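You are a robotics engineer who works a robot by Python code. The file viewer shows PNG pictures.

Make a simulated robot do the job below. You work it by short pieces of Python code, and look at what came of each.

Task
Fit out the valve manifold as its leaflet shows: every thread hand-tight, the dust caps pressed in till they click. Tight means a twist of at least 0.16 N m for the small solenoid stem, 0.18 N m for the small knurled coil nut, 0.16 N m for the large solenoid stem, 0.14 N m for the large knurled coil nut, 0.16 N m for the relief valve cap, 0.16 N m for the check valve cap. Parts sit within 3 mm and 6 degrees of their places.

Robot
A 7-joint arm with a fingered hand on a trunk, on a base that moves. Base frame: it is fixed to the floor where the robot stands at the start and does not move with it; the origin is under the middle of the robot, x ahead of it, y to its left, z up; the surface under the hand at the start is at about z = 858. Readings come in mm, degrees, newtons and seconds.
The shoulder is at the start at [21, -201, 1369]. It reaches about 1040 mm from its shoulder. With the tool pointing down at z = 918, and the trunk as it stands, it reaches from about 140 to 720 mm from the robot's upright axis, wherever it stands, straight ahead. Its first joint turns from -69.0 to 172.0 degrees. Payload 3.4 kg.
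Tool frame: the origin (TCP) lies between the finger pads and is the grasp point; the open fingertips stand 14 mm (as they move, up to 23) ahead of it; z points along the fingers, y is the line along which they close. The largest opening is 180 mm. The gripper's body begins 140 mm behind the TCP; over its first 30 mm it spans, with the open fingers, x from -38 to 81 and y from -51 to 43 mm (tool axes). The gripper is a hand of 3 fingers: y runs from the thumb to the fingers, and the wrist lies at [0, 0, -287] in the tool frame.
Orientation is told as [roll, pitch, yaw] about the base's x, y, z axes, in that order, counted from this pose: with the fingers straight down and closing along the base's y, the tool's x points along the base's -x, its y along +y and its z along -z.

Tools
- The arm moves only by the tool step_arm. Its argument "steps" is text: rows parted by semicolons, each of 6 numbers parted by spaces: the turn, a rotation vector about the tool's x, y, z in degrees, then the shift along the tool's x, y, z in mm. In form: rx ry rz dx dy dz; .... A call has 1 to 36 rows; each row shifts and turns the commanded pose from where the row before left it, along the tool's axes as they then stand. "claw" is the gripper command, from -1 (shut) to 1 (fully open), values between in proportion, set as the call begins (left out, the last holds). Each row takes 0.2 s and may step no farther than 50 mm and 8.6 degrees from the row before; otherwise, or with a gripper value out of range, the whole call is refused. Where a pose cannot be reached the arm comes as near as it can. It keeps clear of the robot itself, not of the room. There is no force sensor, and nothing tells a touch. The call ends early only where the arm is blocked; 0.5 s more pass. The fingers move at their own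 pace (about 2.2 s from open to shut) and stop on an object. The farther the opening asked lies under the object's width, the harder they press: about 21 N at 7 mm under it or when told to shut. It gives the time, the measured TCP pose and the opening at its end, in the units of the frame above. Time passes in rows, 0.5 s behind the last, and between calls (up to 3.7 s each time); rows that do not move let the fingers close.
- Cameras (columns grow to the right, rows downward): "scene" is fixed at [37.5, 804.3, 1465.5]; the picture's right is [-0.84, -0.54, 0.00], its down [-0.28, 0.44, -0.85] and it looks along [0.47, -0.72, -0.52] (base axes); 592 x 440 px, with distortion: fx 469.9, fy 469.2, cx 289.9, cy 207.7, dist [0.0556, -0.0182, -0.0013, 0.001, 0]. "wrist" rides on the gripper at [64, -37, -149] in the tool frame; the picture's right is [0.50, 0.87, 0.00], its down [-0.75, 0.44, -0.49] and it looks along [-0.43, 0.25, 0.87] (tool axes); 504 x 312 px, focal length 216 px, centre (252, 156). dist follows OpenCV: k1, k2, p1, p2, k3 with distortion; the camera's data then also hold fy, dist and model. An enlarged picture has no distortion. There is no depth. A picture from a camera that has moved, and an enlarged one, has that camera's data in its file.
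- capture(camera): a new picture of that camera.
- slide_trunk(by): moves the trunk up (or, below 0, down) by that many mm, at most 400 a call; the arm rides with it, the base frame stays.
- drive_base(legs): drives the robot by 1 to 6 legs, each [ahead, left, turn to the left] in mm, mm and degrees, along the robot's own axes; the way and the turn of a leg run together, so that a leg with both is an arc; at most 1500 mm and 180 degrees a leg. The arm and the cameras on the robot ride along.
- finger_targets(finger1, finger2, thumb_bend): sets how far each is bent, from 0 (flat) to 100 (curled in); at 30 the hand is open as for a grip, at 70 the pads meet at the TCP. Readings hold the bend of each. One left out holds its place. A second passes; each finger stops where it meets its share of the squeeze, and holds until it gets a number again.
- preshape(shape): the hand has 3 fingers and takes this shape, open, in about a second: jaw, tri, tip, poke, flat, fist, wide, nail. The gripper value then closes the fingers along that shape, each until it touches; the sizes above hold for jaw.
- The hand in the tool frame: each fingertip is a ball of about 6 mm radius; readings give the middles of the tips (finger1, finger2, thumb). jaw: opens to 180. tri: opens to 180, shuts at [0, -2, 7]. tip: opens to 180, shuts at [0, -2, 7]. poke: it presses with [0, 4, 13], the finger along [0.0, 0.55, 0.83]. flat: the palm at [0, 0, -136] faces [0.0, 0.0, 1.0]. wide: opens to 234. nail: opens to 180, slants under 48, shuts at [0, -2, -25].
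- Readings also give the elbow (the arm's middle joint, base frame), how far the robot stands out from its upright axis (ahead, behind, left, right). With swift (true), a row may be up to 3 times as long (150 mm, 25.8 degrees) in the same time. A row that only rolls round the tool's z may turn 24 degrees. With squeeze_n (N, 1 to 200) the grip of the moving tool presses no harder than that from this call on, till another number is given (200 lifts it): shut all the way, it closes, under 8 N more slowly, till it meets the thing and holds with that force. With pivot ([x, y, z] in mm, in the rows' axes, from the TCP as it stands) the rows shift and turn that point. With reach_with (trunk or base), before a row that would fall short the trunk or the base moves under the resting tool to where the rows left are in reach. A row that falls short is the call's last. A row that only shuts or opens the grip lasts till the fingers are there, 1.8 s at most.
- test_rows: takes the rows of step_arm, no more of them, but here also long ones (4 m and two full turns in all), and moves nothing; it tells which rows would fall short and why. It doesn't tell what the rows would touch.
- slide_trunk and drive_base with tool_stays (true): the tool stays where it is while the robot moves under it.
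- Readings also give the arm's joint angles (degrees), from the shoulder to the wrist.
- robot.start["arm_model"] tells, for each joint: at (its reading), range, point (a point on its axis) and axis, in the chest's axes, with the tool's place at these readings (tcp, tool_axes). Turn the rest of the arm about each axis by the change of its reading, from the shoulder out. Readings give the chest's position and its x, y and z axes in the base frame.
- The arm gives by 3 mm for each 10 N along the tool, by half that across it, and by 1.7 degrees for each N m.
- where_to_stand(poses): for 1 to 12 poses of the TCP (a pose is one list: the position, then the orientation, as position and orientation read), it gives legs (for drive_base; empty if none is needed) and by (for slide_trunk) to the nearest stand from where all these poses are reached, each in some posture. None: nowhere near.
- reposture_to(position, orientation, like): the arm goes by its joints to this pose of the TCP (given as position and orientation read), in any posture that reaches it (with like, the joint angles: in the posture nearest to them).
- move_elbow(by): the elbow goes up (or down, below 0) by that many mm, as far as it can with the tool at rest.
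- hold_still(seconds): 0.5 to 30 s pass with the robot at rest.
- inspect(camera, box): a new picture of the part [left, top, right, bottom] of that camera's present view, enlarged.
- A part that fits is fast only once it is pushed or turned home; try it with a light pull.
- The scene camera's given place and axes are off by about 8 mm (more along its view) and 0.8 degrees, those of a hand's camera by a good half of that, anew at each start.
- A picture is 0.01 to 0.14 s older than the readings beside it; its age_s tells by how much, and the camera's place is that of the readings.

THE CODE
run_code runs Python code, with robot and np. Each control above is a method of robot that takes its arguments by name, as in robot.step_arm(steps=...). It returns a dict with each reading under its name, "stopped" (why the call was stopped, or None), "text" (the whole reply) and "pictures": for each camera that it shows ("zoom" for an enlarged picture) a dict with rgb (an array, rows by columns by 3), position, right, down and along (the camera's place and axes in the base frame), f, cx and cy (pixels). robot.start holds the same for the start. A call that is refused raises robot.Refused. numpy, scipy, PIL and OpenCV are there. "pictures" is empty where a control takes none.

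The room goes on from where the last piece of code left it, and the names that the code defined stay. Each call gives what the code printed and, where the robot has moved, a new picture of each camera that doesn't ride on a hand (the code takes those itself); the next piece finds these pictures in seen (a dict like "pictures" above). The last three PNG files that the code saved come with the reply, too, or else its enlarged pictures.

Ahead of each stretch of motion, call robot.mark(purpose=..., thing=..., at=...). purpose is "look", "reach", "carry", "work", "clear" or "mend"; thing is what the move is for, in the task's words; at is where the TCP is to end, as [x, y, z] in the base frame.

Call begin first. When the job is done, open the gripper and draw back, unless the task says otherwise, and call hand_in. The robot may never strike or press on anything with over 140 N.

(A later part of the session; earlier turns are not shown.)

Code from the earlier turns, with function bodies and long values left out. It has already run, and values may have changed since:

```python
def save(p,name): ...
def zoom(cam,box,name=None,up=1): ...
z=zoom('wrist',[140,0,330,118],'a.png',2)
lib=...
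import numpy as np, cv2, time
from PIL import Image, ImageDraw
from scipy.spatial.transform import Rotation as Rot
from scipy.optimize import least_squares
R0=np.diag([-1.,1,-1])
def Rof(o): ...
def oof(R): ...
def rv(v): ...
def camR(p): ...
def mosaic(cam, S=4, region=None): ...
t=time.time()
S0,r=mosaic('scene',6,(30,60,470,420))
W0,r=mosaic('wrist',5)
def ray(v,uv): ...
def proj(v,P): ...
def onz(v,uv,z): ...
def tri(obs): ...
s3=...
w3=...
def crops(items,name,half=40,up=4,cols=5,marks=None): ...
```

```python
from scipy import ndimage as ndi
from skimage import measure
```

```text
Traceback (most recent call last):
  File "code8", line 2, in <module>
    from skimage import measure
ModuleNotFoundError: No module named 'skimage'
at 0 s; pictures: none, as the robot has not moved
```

```python
zh=zoom('scene',[362,0,470,81],'a.png',2)
zoom('scene',[340,300,592,440],'b.png',2)
Image.fromarray(W0['rgb']).crop((1400,0,2520,600)).save('c.png')
for nm,uv in dict(wheelR=(915,100),wheelL=(1065,205),basefront=(1085,110)).items(): print(nm,onz(W0,np.array(uv)/.6,50))
for nm,uv in dict(c1=(735,1220),c2=(115,850),c3=(1363,447),c4=(937,351),leafL=(630,735),leafR=(921,516)).items(): print(nm,onz(S0,np.array(uv)*2,853))
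print(onz(S0,np.array((1196,1022))*2,0))
parts3=dict(ball=(286,886,8),y1=(437,829,25),y2=(911,899,30),red=(755,783,30),blue=(851,796,30),sp1=(770,654,23),sp2=(762,931,28),sp3=(769,991,28),sp4=(762,1132,23),spoolK=(632,1046,33),spoolG=(703,1080,33),poppet=(1104,683,7))
for k,(u,v_,h) in parts3.items(): print(k,onz(S0,(u*2,v_*2),853+h))
for k,(a,b) in dict(relief=((895,377),(547,577)),nutB=((955,405),(561,503)),nutS=((1087,454),(712,368)),coilB=((1021,476),(834,459)),coilK=((1212,398),(489,164)),stemS=((1234,424),(714,180)),stemB=((1272,386),(580,87)),check=((1179,490),(809,256)),leafTR=((787,217),None)).items():
    if b: print(k,*tri([(S0,np.array(a)*2),(W0,np.array(b)/.6)]))
```

```text
wheelR [ 238.74 -207.4    50.  ]
wheelL [236.67 140.96  50.  ]
basefront [101.79  61.7   50.  ]
c1 [333.6 470.6 853. ]
c2 [847.83 473.54 853.  ]
c3 [ 345.72 -623.26  853.  ]
c4 [ 867.58 -624.35  853.  ]
leafL [648.57 189.56 853.  ]
leafR [ 653.05 -232.84  853.  ]
[ 406.26 -580.9    -0.  ]
ball [714.5  439.39 861.  ]
y1 [659.27 361.34 878.  ]
y2 [364.76 255.15 883.  ]
red [511.81 215.62 883.  ]
blue [450.1  192.17 883.  ]
sp1 [605.87  71.95 876.  ]
sp2 [424.91 324.28 881.  ]
sp3 [393.17 360.26 881.  ]
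sp4 [341.99 435.64 876.  ]
spoolK [427.6  435.23 886.  ]
spoolG [381.8  432.46 886.  ]
poppet [380.   -55.05 860.  ]
relief [ 800.22 -424.57  896.27] [3.8304535958223225, 3.8304535958226]
nutB [ 735.27 -442.73  873.11] [2.824784204431377, 2.8247842044311593]
nutS [ 553.36 -387.63  882.44] [1.8143223646023525, 1.8143223646024436]
coilB [ 565.92 -269.74  901.7 ] [2.0826571152846425, 2.0826571152847446]
coilK [ 499.22 -580.61  888.02] [1.5762086816722627, 1.5762086816723584]
stemS [ 430.32 -448.72  921.89] [1.1850356114642433, 1.1850356114640335]
stemB [ 424.5  -536.1   932.99] [1.453992171084535, 1.4539921710845471]
check [ 446.56 -366.77  879.79] [2.587227631282194, 2.587227631282293]
at 0 s; pictures: a.png, b.png, c.png
```

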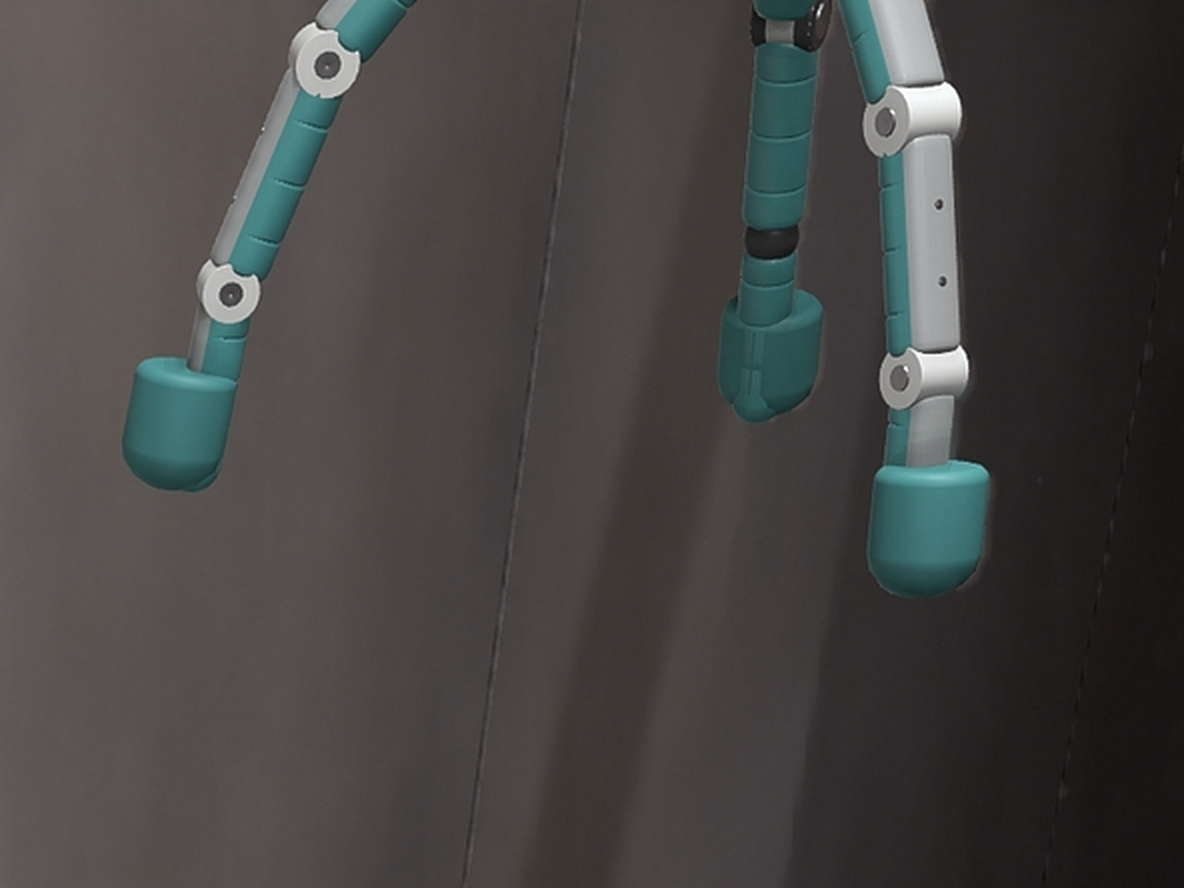

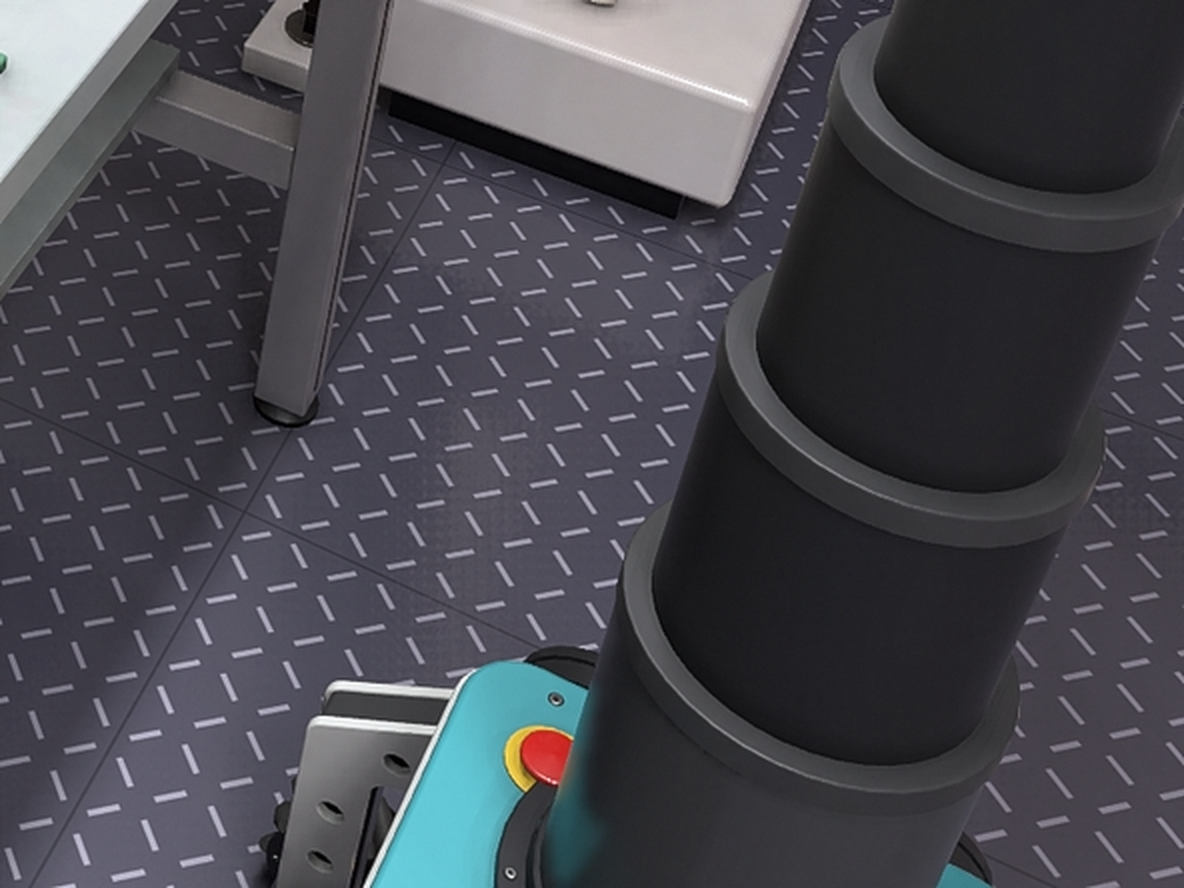

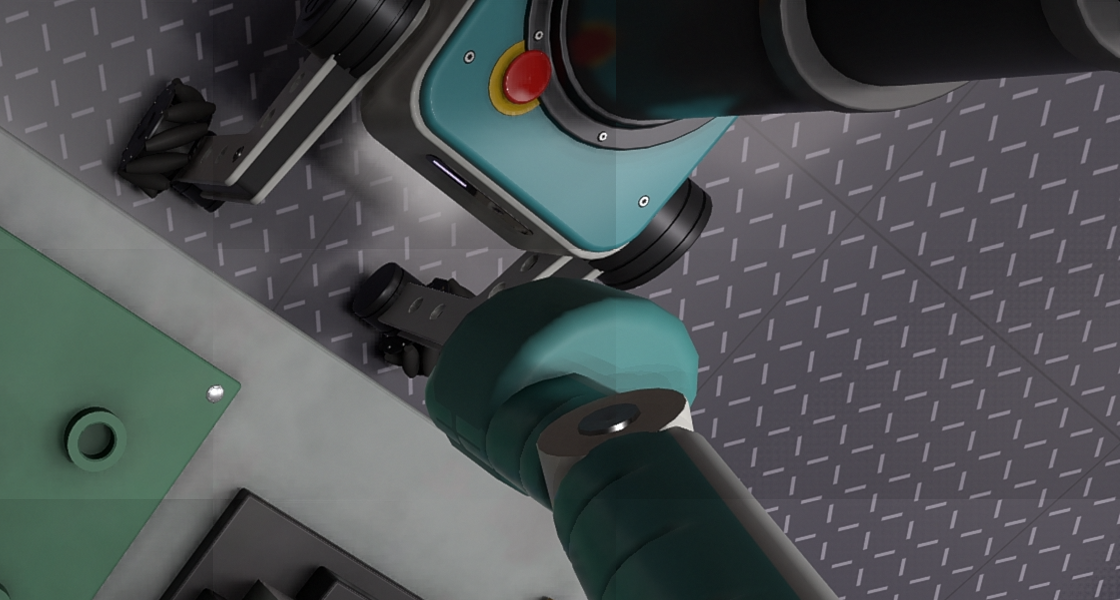

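```python
print(robot.where_to_stand(poses=[[714,439,868,0,0,0],[659,361,880,0,0,0],[342,436,875,0,0,0],[514,-159,930,0,0,0],[460,-178,930,0,0,0],[382,432,880,0,0,0],[714,439,1000,0,0,0]])['text'])
print(robot.where_to_stand(poses=[[800,-425,890,0,0,0],[735,-443,870,0,0,0],[499,-580,880,0,0,0],[514,2,1050,0,0,0],[514,2,930,0,0,0]])['text'])
r=robot.test_rows(steps='0 0 0 -100 300 200; 0 0 40 0 0 0'); print(r)
Image.fromarray(W0['rgb']).crop((2200,700,2520,1560)).resize((640,1720)).save('a.png')
zoom('scene',[440,0,592,260],'b.png',2)
print(tri([(S0,np.array((787,217))*2),(S0,np.array((787,217))*2+1)]) if 0 else '')
d=ray(S0,np.array((787,217))*2); print('leaf top R',S0['position']+d*(-232-S0['position'][1])/d[1])
d=ray(S0,np.array((433,360))*2); print('leaf top L',S0['position']+d*(190-S0['position'][1])/d[1])
```

```text
legs: [[150.0, 375.0, 0.0]]
by: -100.0
legs: [[225.0, -75.0, 0.0]]
by: 0.0
{'stopped': None, 'text': 'would fall short: row 1, 2 (row 1: joint 1, 2 at its end (1 is at the shoulder); short by 43.0 mm and 0.0 degrees; another posture of the arm reaches the last pose; with reach_with the robot looks for a place from which the rows are in reach)\nfingertips at the last pose, as now bent (base frame): [[512.0, -19.0, 999.0], [639.0, -126.0, 999.0], [483.0, -182.0, 999.0]]', 'would fall short': 'row 1, 2 (row 1: joint 1, 2 at its end (1 is at the shoulder); short by 43.0 mm and 0.0 degrees; another posture of the arm reaches the last pose; with reach_with the robot looks for a place from which the rows are in reach)', 'fingertips at the last pose, as now bent (base frame)': [[512.0, -19.0, 999.0], [639.0, -126.0, 999.0], [483.0, -182.0, 999.0]], 'pictures': {}}

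leaf top R [ 800.5  -232.   1116.04]
leaf top L [ 797.55  190.   1114.08]
at 0 s; pictures: scene, a.png, b.png
```

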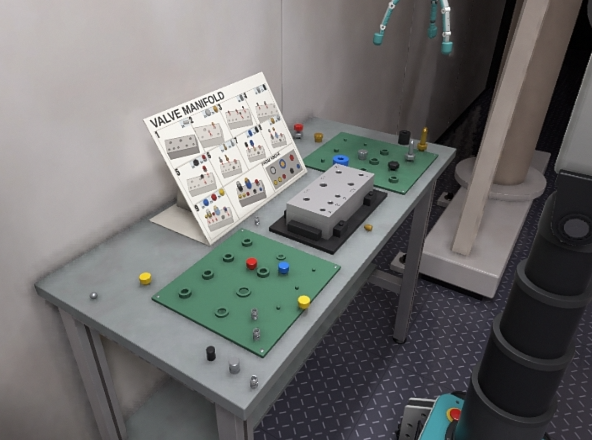

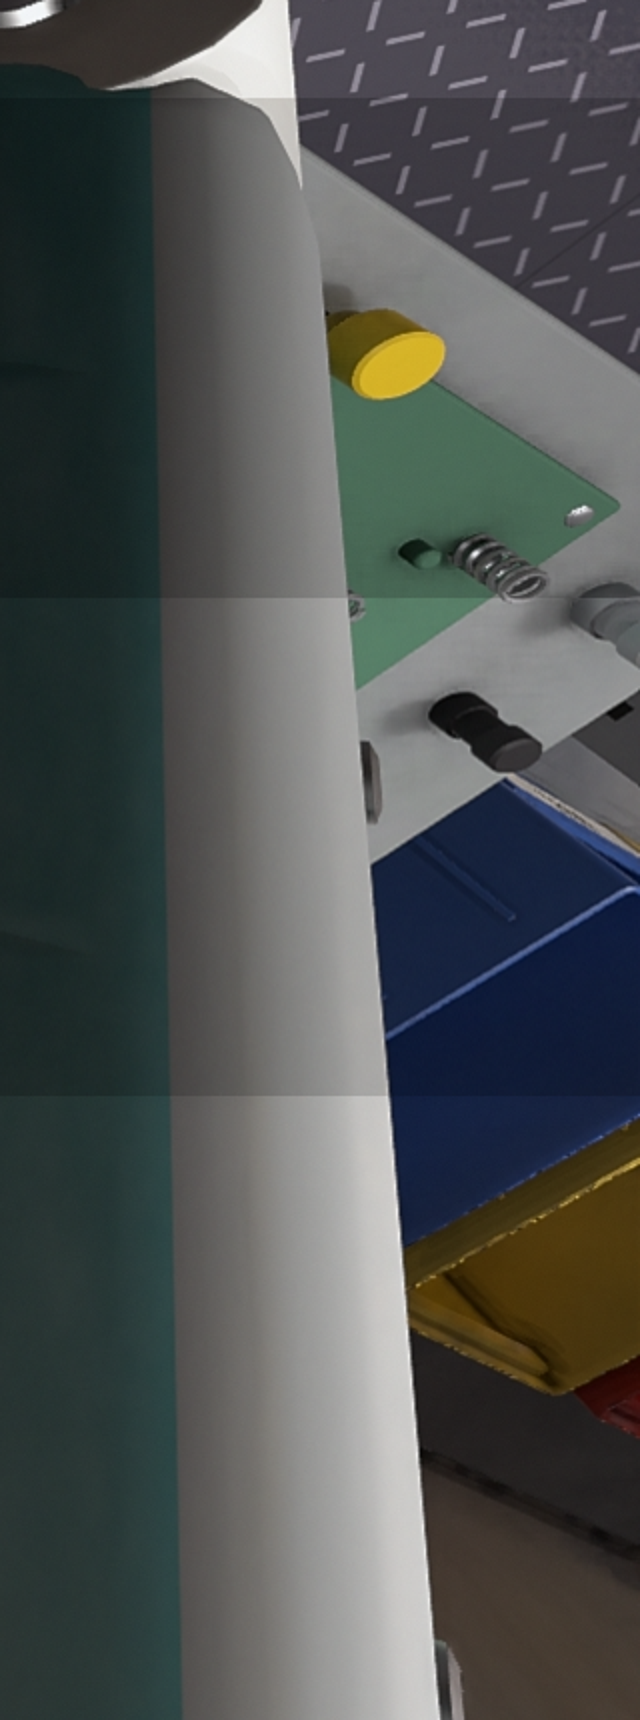

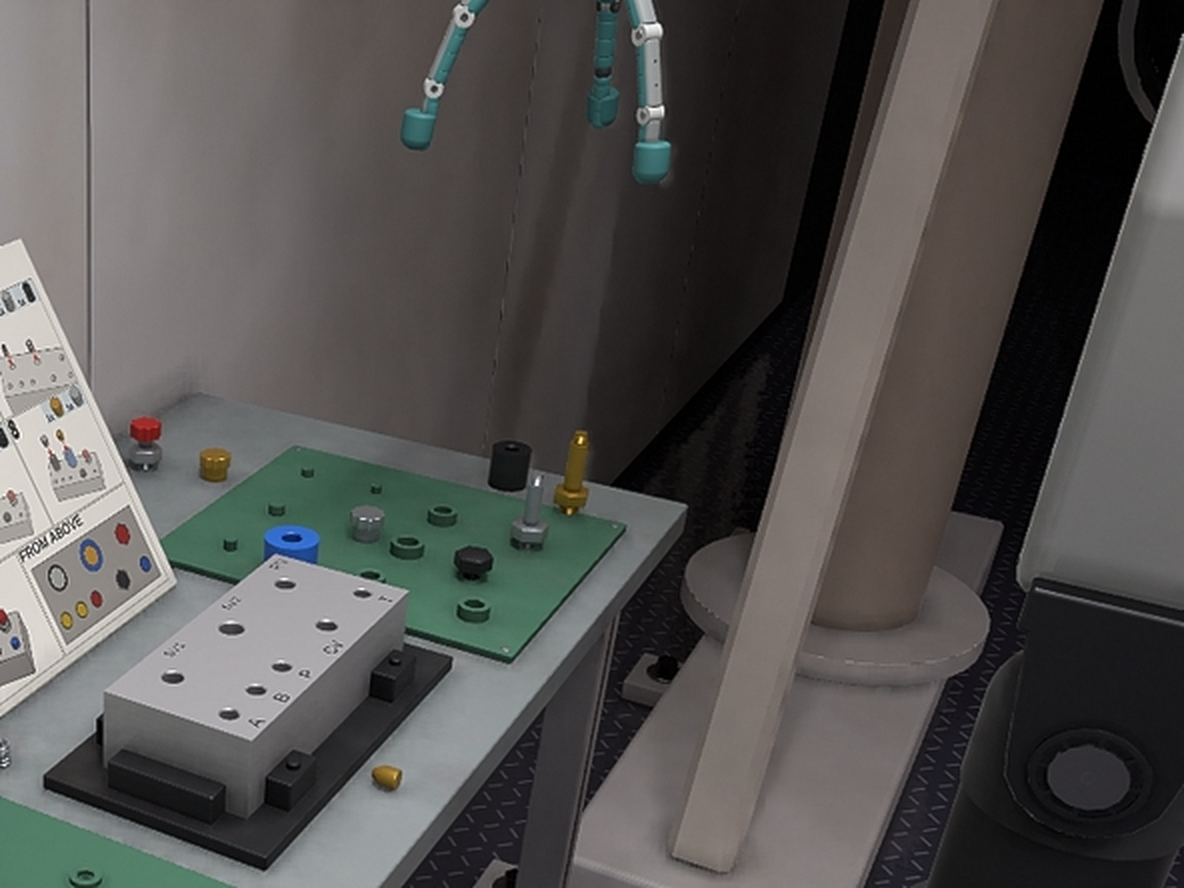

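```python
AM=robot.start['arm_model']
q0=np.array(AM['at']); PT=np.array(AM['point']); AX=np.array(AM['axis']); AX/=np.linalg.norm(AX,axis=1)[:,None]
RNG=np.array(AM['range']); TCP0=np.array(AM['tcp']); TA=np.array(AM['tool_axes']).T
u,s,vt=np.linalg.svd(TA); TA=u@vt
def fk(q,full=False):
    R=np.eye(3);t=np.zeros(3);pts=[]
    for i in range(7):
        pts.append(R@PT[i]+t)
        Ri=rv(AX[i]*(q[i]-q0[i])); t=R@(PT[i]-Ri@PT[i])+t; R=R@Ri
    if full: return R@TCP0+t,R@TA,np.array(pts)
    return R@TCP0+t,R@TA
def ik(p,R,chest,qi,w=0.02,qref=None,Rc=np.eye(3)):
    qref=np.array(qi if qref is None else qref,float)
    pc=Rc.T@(np.array(p)-chest); Rr=Rc.T@R
    def f(q):
        a,B=fk(q); return np.r_[a-pc,Rot.from_matrix(B@Rr.T).as_rotvec()*300,w*(q-qref)*np.array([1,1,1,.2,.5,.5,.05])]
    s=least_squares(f,np.clip(qi,RNG[:,0]+.1,RNG[:,1]-.1),bounds=(RNG[:,0],RNG[:,1]))
    return s.x,np.linalg.norm(s.fun[:6])
qn=np.array([40,50,-30,70,-60,70,0.])
pts=dict(ball=(714,439,868),ballup=(714,439,1000),y1=(659,361,880),sp4=(342,436,875),spG=(382,432,880),sp1=(606,72,875),RV=(514,-159,930),T=(460,-178,930),A=(458,22,930),pop=(380,-55,865),RVup=(514,-159,1020))
for chest in [(100,370,1369),(100,370,1270),(60,400,1270),(100,300,1270)]:
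    print(chest)
    for k,p in pts.items():
        q,e=ik(p,Rof([0,0,0]),np.array(chest),qn); print('  ',k,np.round(q),round(e,1),np.round(fk(q,1)[2][3]+chest))
```

```text
(100, 370, 1369)
   ball [  57.    1.  -53.   48. -137.   90.  126.] 0.0 [ 451.  196. 1178.]
   ballup [  65.    3.  -52.   58. -131.  103.  131.] 0.0 [ 476.  178. 1227.]
   y1 [  50.   16.  -53.   73. -133.   97.  131.] 0.0 [ 420.   94. 1146.]
   sp4 [  33.   17.  -68.  118. -141.  111.  170.] 0.0 [ 331.   92. 1060.]
   spG [  35.   17.  -66.  114. -138.  109.  167.] 0.0 [ 346.   88. 1072.]
   sp1 [  37.   50.  -42.   87. -121.   91.  113.] 0.0 [ 295. -105. 1175.]
   RV [ 25.  81. -40.  86. -97.  75.  91.] 0.0 [ 173. -201. 1313.]
   T [ 23.  92. -49.  91. -88.  64.  89.] 0.0 [ 140. -209. 1373.]
   A [  24.   77.  -41.  114. -107.   80.  122.] 0.0 [ 182. -194. 1287.]
   pop [  17.   92.  -55.  112. -104.   54.  115.] 0.0 [ 139. -209. 1366.]
   RVup [ 30.  86. -37.  90. -93.  84.  92.] 0.0 [ 162. -206. 1347.]
(100, 370, 1270)
   ball [  63.    3.  -53.   56. -132.  100.  130.] 0.0 [ 470.  180. 1113.]
   ballup [  73.    3.  -51.   59. -126.  111.  133.] 0.0 [ 492.  180. 1179.]
   y1 [  57.   17.  -52.   79. -128.  106.  135.] 0.0 [ 443.   87. 1085.]
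   sp4 [  40.   17.  -63.  124. -128.  115.  172.] 32.7 [370.  90. 993.]
   spG [  45.   17.  -63.  119. -125.  115.  172.] 16.9 [ 395.   93. 1016.]
   sp1 [  43.   52.  -39.   94. -116.  101.  116.] 0.0 [ 307. -116. 1107.]
   RV [ 31.  86. -36.  90. -93.  85.  92.] 0.0 [ 162. -206. 1250.]
   T [ 32.  99. -48.  96. -84.  74.  89.] 0.0 [ 118. -207. 1314.]
   A [ 31.  81. -35. 118. -98.  90. 123.] 0.0 [ 179. -201. 1221.]
   pop [ 26. 102. -55. 120. -94.  60. 113.] 0.0 [ 110. -205. 1331.]
   RVup [ 38.  87. -30.  90. -92.  98.  92.] 0.0 [ 163. -206. 1260.]
(60, 400, 1270)
   ball [  66.    3.  -51.   47. -133.   97.  122.] 0.0 [ 437.  212. 1132.]
   ballup [  75.    3.  -49.   50. -128.  108.  125.] 0.0 [ 456.  208. 1195.]
   y1 [  59.   18.  -50.   71. -128.  104.  128.] 0.0 [ 409.  114. 1098.]
   sp4 [  44.   20.  -62.  122. -124.  115.  172.] 10.7 [ 347.   99. 1017.]
   spG [  47.   20.  -61.  118. -123.  115.  170.] 0.0 [ 362.  101. 1033.]
   sp1 [  46.   50.  -39.   84. -118.  101.  109.] 0.0 [ 285.  -77. 1111.]
   RV [  35.   78.  -32.   79. -100.   92.   85.] 0.0 [ 157. -166. 1209.]
   T [ 31.  91. -40.  85. -88.  81.  84.] 0.0 [ 107. -178. 1272.]
   A [  32.   77.  -33.  109. -100.   93.  116.] 0.0 [ 154. -165. 1203.]
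   pop [ 26.  98. -51. 111. -92.  64. 106.] 0.0 [  83. -178. 1308.]
   RVup [  44.   77.  -27.   79. -102.  105.   85.] 0.0 [ 167. -165. 1221.]
(100, 300, 1270)
   ball [  66.   -7.  -53.   45. -135.   97.  130.] 0.0 [ 471.  176. 1133.]
   ballup [  76.   -6.  -51.   48. -129.  108.  133.] 0.0 [ 491.  173. 1198.]
   y1 [  59.    9.  -54.   72. -130.  106.  138.] 0.0 [ 458.   74. 1092.]
   sp4 [  41.    6.  -65.  114. -131.  115.  172.] 38.7 [380.  92. 989.]
   spG [  46.    6.  -65.  110. -128.  115.  172.] 22.6 [ 404.   93. 1013.]
   sp1 [  45.   45.  -42.   96. -119.  104.  124.] 0.0 [ 338. -153. 1090.]
   RV [ 32.  82. -34.  99. -96.  89. 103.] 0.0 [ 176. -272. 1230.]
   T [ 31.  96. -44. 105. -88.  76. 101.] 0.0 [ 128. -278. 1301.]
   A [  34.   68.  -34.  123. -104.  101.  134.] 0.0 [ 228. -245. 1158.]
   pop [  25.   94.  -48.  127. -101.   69.  126.] 0.0 [ 136. -279. 1285.]
   RVup [ 39.  82. -28.  99. -94. 102. 103.] 0.0 [ 183. -272. 1238.]
at 0 s; pictures: none, as the robot has not moved
```

```python
im=Image.fromarray(W0['rgb']).copy(); d=ImageDraw.Draw(im)
fp=np.array([[-180,140,0],[340,140,0],[340,630,0],[-180,630,0],[-180,140,0]],float)
d.line([tuple(x) for x in proj(W0,fp)],fill=(255,0,0),width=4)
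im.resize((1260,780)).save('a.png')
print(onz(W0,np.array((1460,660))/.6,0),onz(W0,np.array((1460,660))/.6,500))
def samp(g,uv): return ndi.map_coordinates(g,[uv[...,1]-.5,uv[...,0]-.5],order=1,mode='nearest')
def gray(v):
    if 'g' not in v: v['g']=cv2.cvtColor(v['rgb'],cv2.COLOR_RGB2GRAY).astype(np.float32)
    return v['g']
def hole_edge(v,P,r):
    # edge points of the dark region
    g=gray(v); th=np.radians(np.arange(0,360,6)); rr=np.linspace(.3*r,1.45*r,90); out=[]
    for t in th:
        Q=P+np.outer(rr,[np.cos(t),np.sin(t),0]); uv=proj(v,Q); s=samp(g,uv)
        lo=np.median(s[:15]); hi=np.median(s[-8:]); 
        if hi<lo*1.6: continue
        T=lo+.4*(hi-lo); i=np.argmax(s>T)
        if i<5: continue
        a=(T-s[i-1])/(s[i]-s[i-1]); out.append(uv[i-1]+a*(uv[i]-uv[i-1]))
    return np.array(out)
def hole_fit(v,P,r,c=1.0):
    P=np.array(P,float)
    for it in range(3):
        E=hole_edge(v,P,r)
        if len(E)<20: return None
        Qt=np.array([onz(v,e,P[2]) for e in E])[:,:2]; Qb=np.array([onz(v,e,P[2]-c) for e in E])[:,:2]
        def f(x): return np.maximum(np.linalg.norm(Qt-x[:2],axis=1)-(x[2]+c),np.linalg.norm(Qb-x[:2],axis=1)-x[2])
        s=least_squares(f,[P[0],P[1],r],loss='soft_l1',f_scale=.1); P[:2]=s.x[:2]
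    return proj(v,P),s.x[2],np.std(s.fun),len(E)
HOLES=['RV','T','SV2','CV','P','B','A','SV1']; HR=dict(RV=7.5,T=6.5,SV2=9,CV=7.5,P=6.5,B=6.5,A=6.5,SV1=7.5)
for c in (.8,1.0,1.2,1.5):
  print(c)
  for k in HOLES:
    a=hole_fit(S0,onz(S0,np.array(s3[k])*2,921),HR[k],c); b=hole_fit(W0,onz(W0,np.array(w3[k])/.6,921),HR[k],c)
    print(k,a[0],round(a[1],2),round(a[2],3),a[3],'|',b[0],round(b[1],2),round(b[2],3),b[3])
```

```text
[ 583.4  2015.53   -0.  ] [ 508.42 1105.32  500.  ]
0.8
RV [2031.92 1032.59] 7.31 0.166 60 | [1653.65  808.12] 7.38 0.079 60
T [2166.22 1048.39] 6.15 0.187 60 | [1701.18  699.44] 6.39 0.074 60
SV2 [1939.56 1109.12] 8.8 0.121 60 | [1783.49  877.49] 8.82 0.08 60
CV [2104.5  1104.26] 7.34 0.137 60 | [1800.4   756.28] 7.46 0.08 60
P [2026.37 1175.37] 6.25 0.121 60 | [1909.68  818.92] 6.26 0.087 60
B [1982.02 1215.63] 6.25 0.095 60 | [1964.67  850.48] 6.23 0.087 60
A [1935.5  1257.87] 6.27 0.103 60 | [2017.89  880.93] 6.23 0.087 60
SV1 [1837.83 1194.02] 7.35 0.127 60 | [1904.07  941.91] 7.27 0.099 60
1.0
RV [2031.94 1032.26] 7.35 0.149 60 | [1653.79  808.34] 7.38 0.078 60
T [2166.23 1048.07] 6.2 0.167 60 | [1701.35  699.64] 6.39 0.072 60
SV2 [1939.56 1108.76] 8.84 0.103 60 | [1783.66  877.73] 8.82 0.078 60
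CV [2104.54 1103.92] 7.38 0.118 60 | [1800.6   756.48] 7.46 0.081 60
P [2026.38 1175.01] 6.29 0.107 60 | [1909.9   819.15] 6.26 0.087 60
B [1982.04 1215.25] 6.28 0.085 60 | [1964.91  850.7 ] 6.23 0.088 60
A [1935.53 1257.48] 6.3 0.089 60 | [2018.14  881.16] 6.23 0.083 60
SV1 [1837.84 1193.66] 7.38 0.116 60 | [1904.28  942.15] 7.28 0.099 60
1.2
RV [2031.95 1031.95] 7.39 0.145 60 | [1653.92  808.56] 7.38 0.077 60
T [2166.26 1047.76] 6.25 0.155 60 | [1701.51  699.83] 6.4 0.07 60
SV2 [1939.57 1108.4 ] 8.88 0.093 60 | [1783.85  877.96] 8.82 0.078 60
CV [2104.57 1103.58] 7.42 0.113 60 | [1800.79  756.69] 7.47 0.087 60
P [2026.4  1174.65] 6.33 0.102 60 | [1910.12  819.37] 6.26 0.087 60
B [1982.05 1214.88] 6.31 0.082 60 | [1965.15  850.93] 6.23 0.087 60
A [1935.54 1257.1 ] 6.33 0.086 60 | [2018.39  881.38] 6.24 0.081 60
SV1 [1837.84 1193.29] 7.42 0.109 60 | [1904.49  942.4 ] 7.28 0.097 60
1.5
RV [2031.99 1031.49] 7.47 0.157 60 | [1654.12  808.89] 7.39 0.075 60
T [2166.32 1047.28] 6.33 0.142 60 | [1701.75  700.13] 6.4 0.068 60
SV2 [1939.6  1107.87] 8.96 0.105 60 | [1784.12  878.31] 8.83 0.078 60
CV [2104.59 1103.07] 7.49 0.125 60 | [1801.07  757.  ] 7.48 0.089 60
P [2026.41 1174.13] 6.39 0.109 60 | [1910.45  819.7 ] 6.27 0.086 60
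B [1982.08 1214.32] 6.37 0.096 60 | [1965.5   851.28] 6.24 0.084 60
A [1935.55 1256.51] 6.37 0.091 60 | [2018.75  881.73] 6.25 0.078 60
SV1 [1837.85 1192.72] 7.48 0.123 60 | [1904.8   942.76] 7.29 0.098 60
at 0 s; pictures: a.png
```

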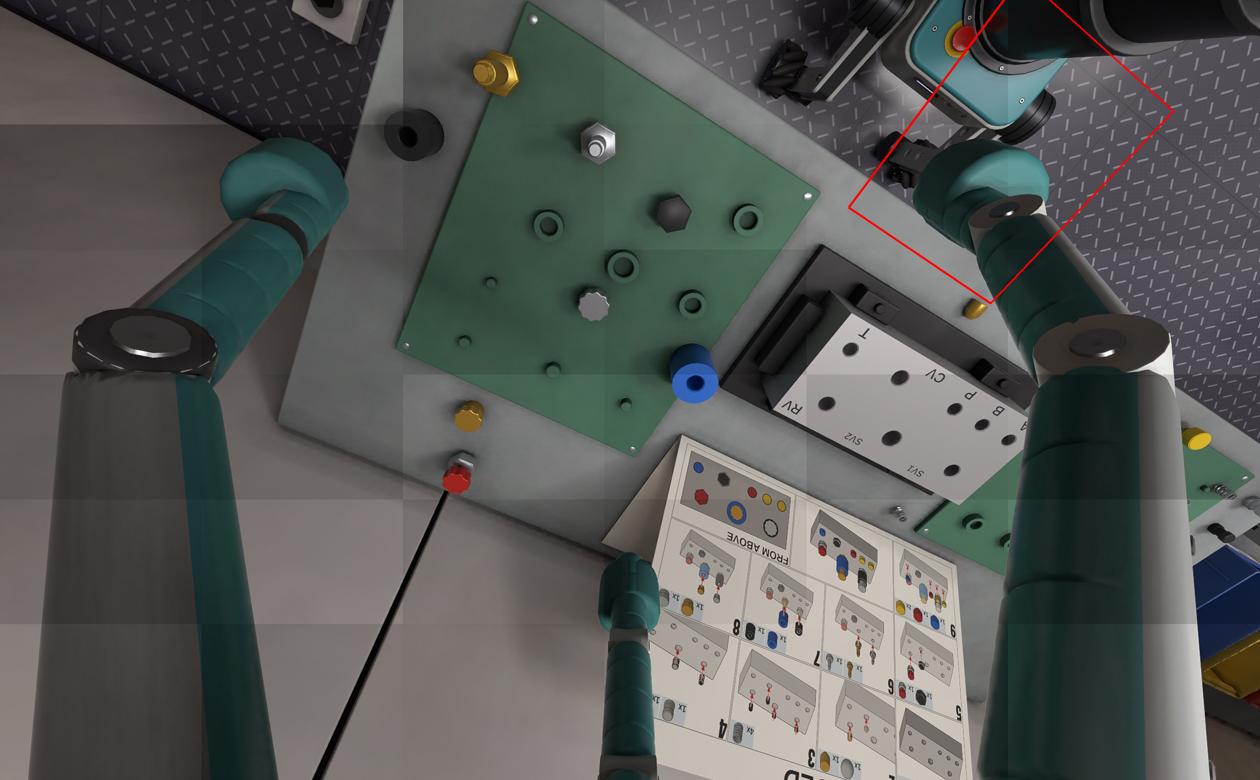

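```python
ST={}
def upd(r):
    for k in ['clock','position','orientation','gripper_width','bend','fingertips','joint angles','elbow','robot x, y, heading','chest position','chest axes','shape']:
        if k in r: ST[k]=r[k]
    return r
def show(r):
    print('stopped:',r.get('stopped'),'| t',r.get('clock'),'pos',r.get('position'),'ori',r.get('orientation'),'w',r.get('gripper_width'),'q',r.get('joint angles'),'tips',r.get('fingertips'))
    extra=[l for l in r['text'].split('\n') if not any(l.startswith(k) for k in ['clock','position','orientation','gripper_width','shape','bend','fingertips','joint angles','elbow','trunk travel','robot x','stands out','chest'])]
    if extra: print(extra)
upd(robot.start)
W0['tcp']=(np.array(ST['position']),Rof(ST['orientation'])); W0['tips']=np.array(ST['fingertips'])
robot.mark(purpose='reach',thing='check valve ball',at=[714,439,868])
r=upd(robot.drive_base(legs=[[80,375,0]])); print(r['text'])
```

```text
clock: 3.1
position: [526.0, -31.4, 1204.5]
orientation: [0.0, 0.1, 0.2]
gripper_width: 179.6
shape: jaw
bend: [30.0, 30.0, 30.0]
fingertips: [[83.3, 48.3, 6.5], [-82.5, 48.2, 7.2], [0.6, -95.4, 6.8]]
joint angles: [-18.3, 120.1, 13.6, 99.4, -62.9, 79.1, 105.3]
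elbow: [195.0, -154.2, 1549.8]
trunk travel left (down, up): [-475.0, 68.0]
robot x, y, heading: [81.9, 373.5, 0.5]
stands out: [538.0, 274.0, 252.0, 618.0]
chest position: [82.9, 368.1, 1369.1]
chest axes: [[1.0, 0.0037, -0.0043], [-0.0037, 1.0, 0.0056], [0.0043, -0.0055, 1.0]]
at 3 s; pictures: scene
```

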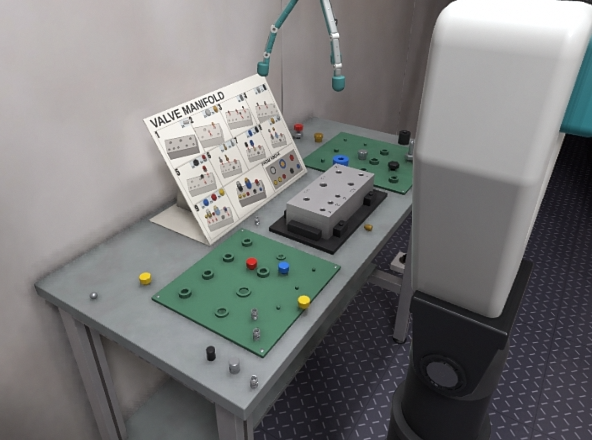

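```python
VIEWS={'S0':S0,'W0':W0}
def wview(name,S=5,region=None):
    v,r=mosaic('wrist',S,region); v['tcp']=(np.array(ST['position']),Rof(ST['orientation'])); v['tips']=np.array(ST['fingertips']); v['name']=name; VIEWS[name]=v; return v
W1=wview('W1')
for v in (W0,W1):
    p,R=v['tcp']; print(R.T@(v['position']-p),Rot.from_matrix(R.T@v['R']).as_rotvec(degrees=True))
Image.fromarray(W1['rgb']).resize((1512,936),Image.LANCZOS).save('b.png')
S1,_=mosaic('scene',6,(250,0,350,100))
Image.fromarray(S1['rgb']).crop((1450,0,2150,600)).resize((1400,1200),Image.LANCZOS).save('a.png')
```

```text
[  65.14  -36.05 -148.96] [-26.64 -15.47  58.63]
[  63.89  -36.78 -148.09] [-26.82 -15.3   58.61]
at 3 s; pictures: b.png, a.png
```

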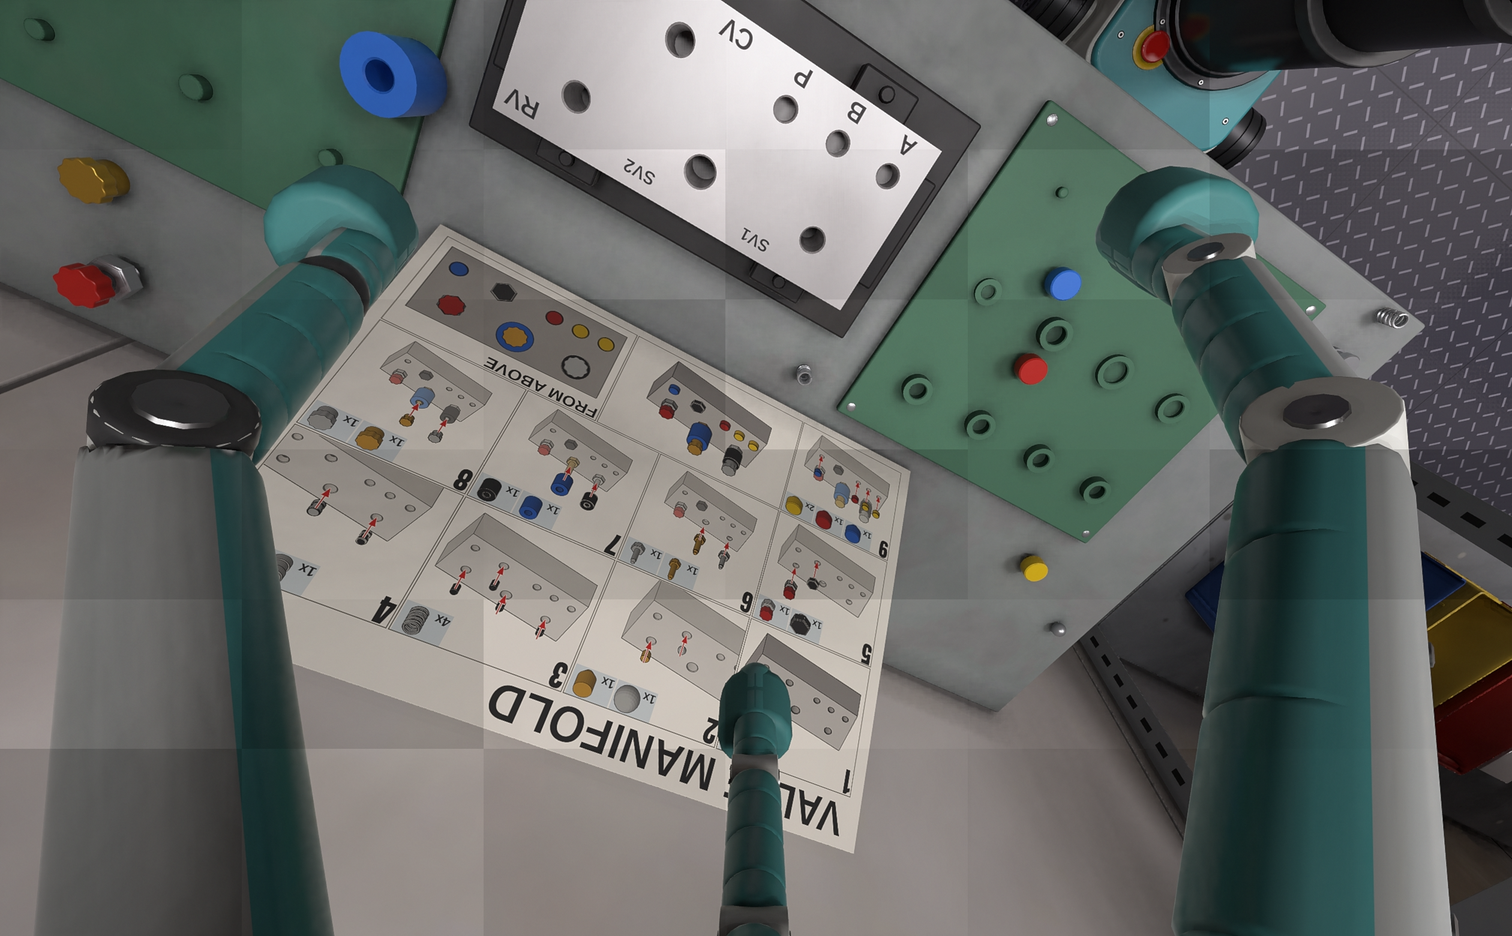

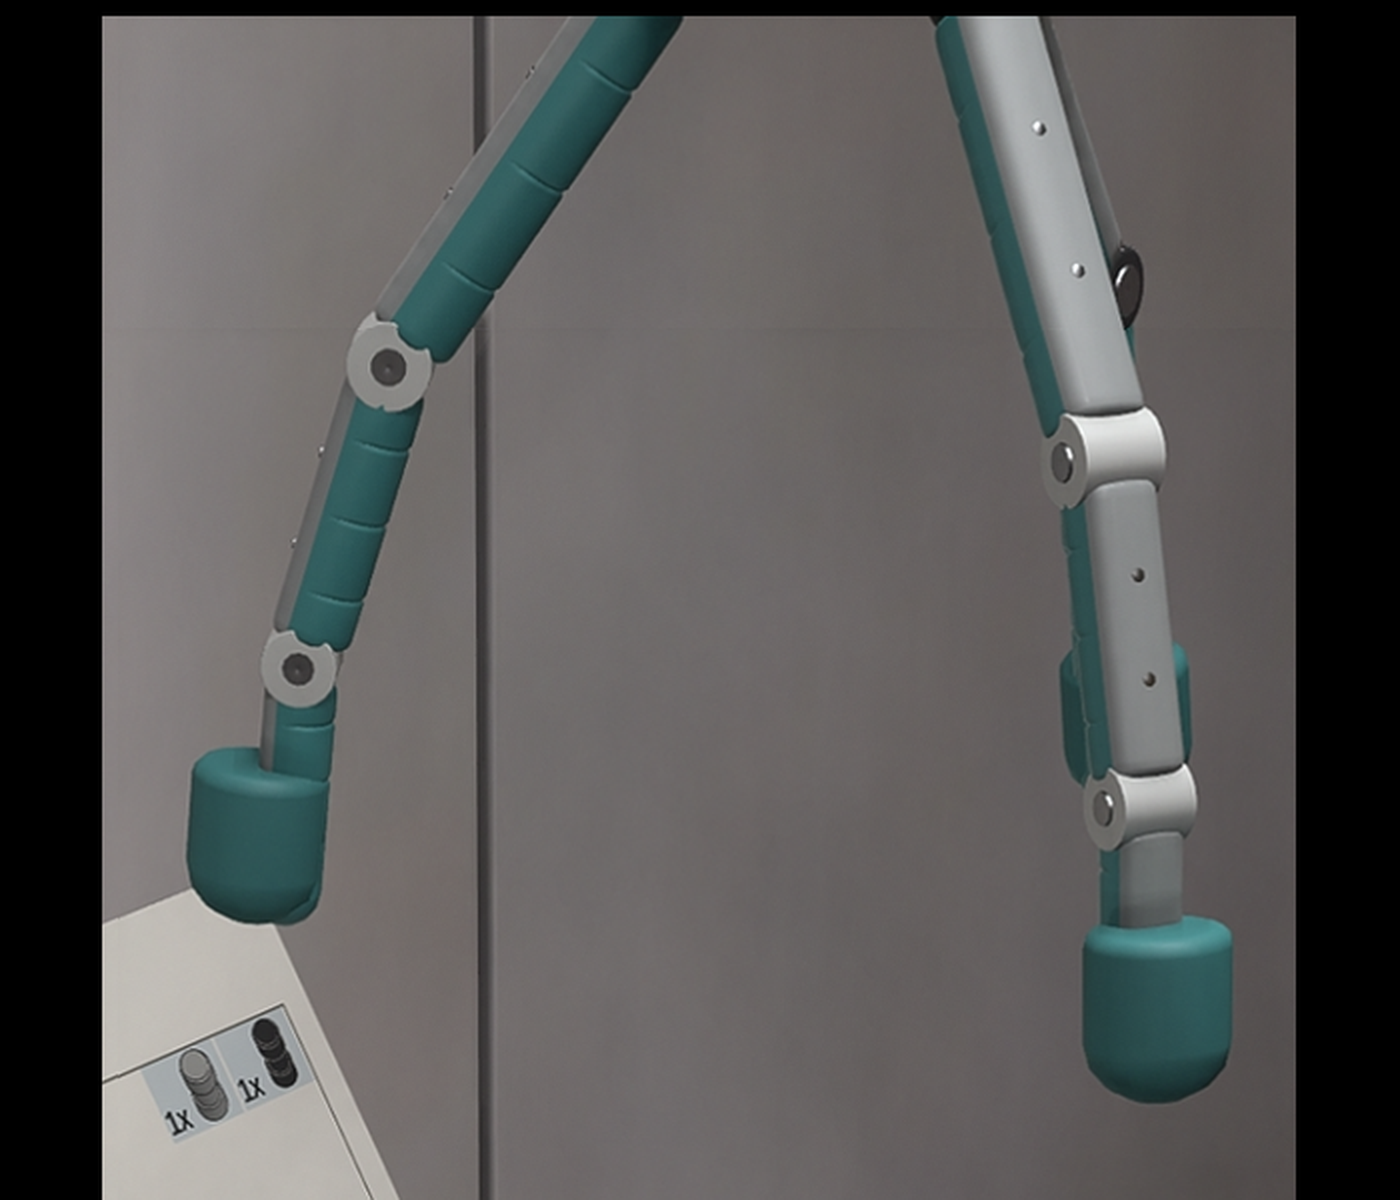

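```python
PTS={}
for k in s3:
    if k in w3: PTS[k]=tri([(S0,np.array(s3[k])*2),(W0,np.array(w3[k])/.6)])[0]
PTS['r4']=onz(W0,np.array(w3['r4'])/.6,858); PTS['r6']=onz(S0,np.array(s3['r6'])*2,858); PTS['r8']=onz(S0,np.array(s3['r8'])*2,858)
w13=dict(RV=(576,97),CV=(680,40),SV2=(700,171),P=(785,108),B=(837,143),A=(888,176),SV1=(812,239),r6=(1052,118),r5=(851,406),r7=(1310,309),r8=(1086,532))
crops([(W1,np.array(w13[k])/.6,k,[proj(W1,PTS[k])]) for k in w13]+[(W1,np.array((1058,629))/.6,'ball')],'b.png',40,4,4)
```

```text
at 3 s; pictures: b.png
```

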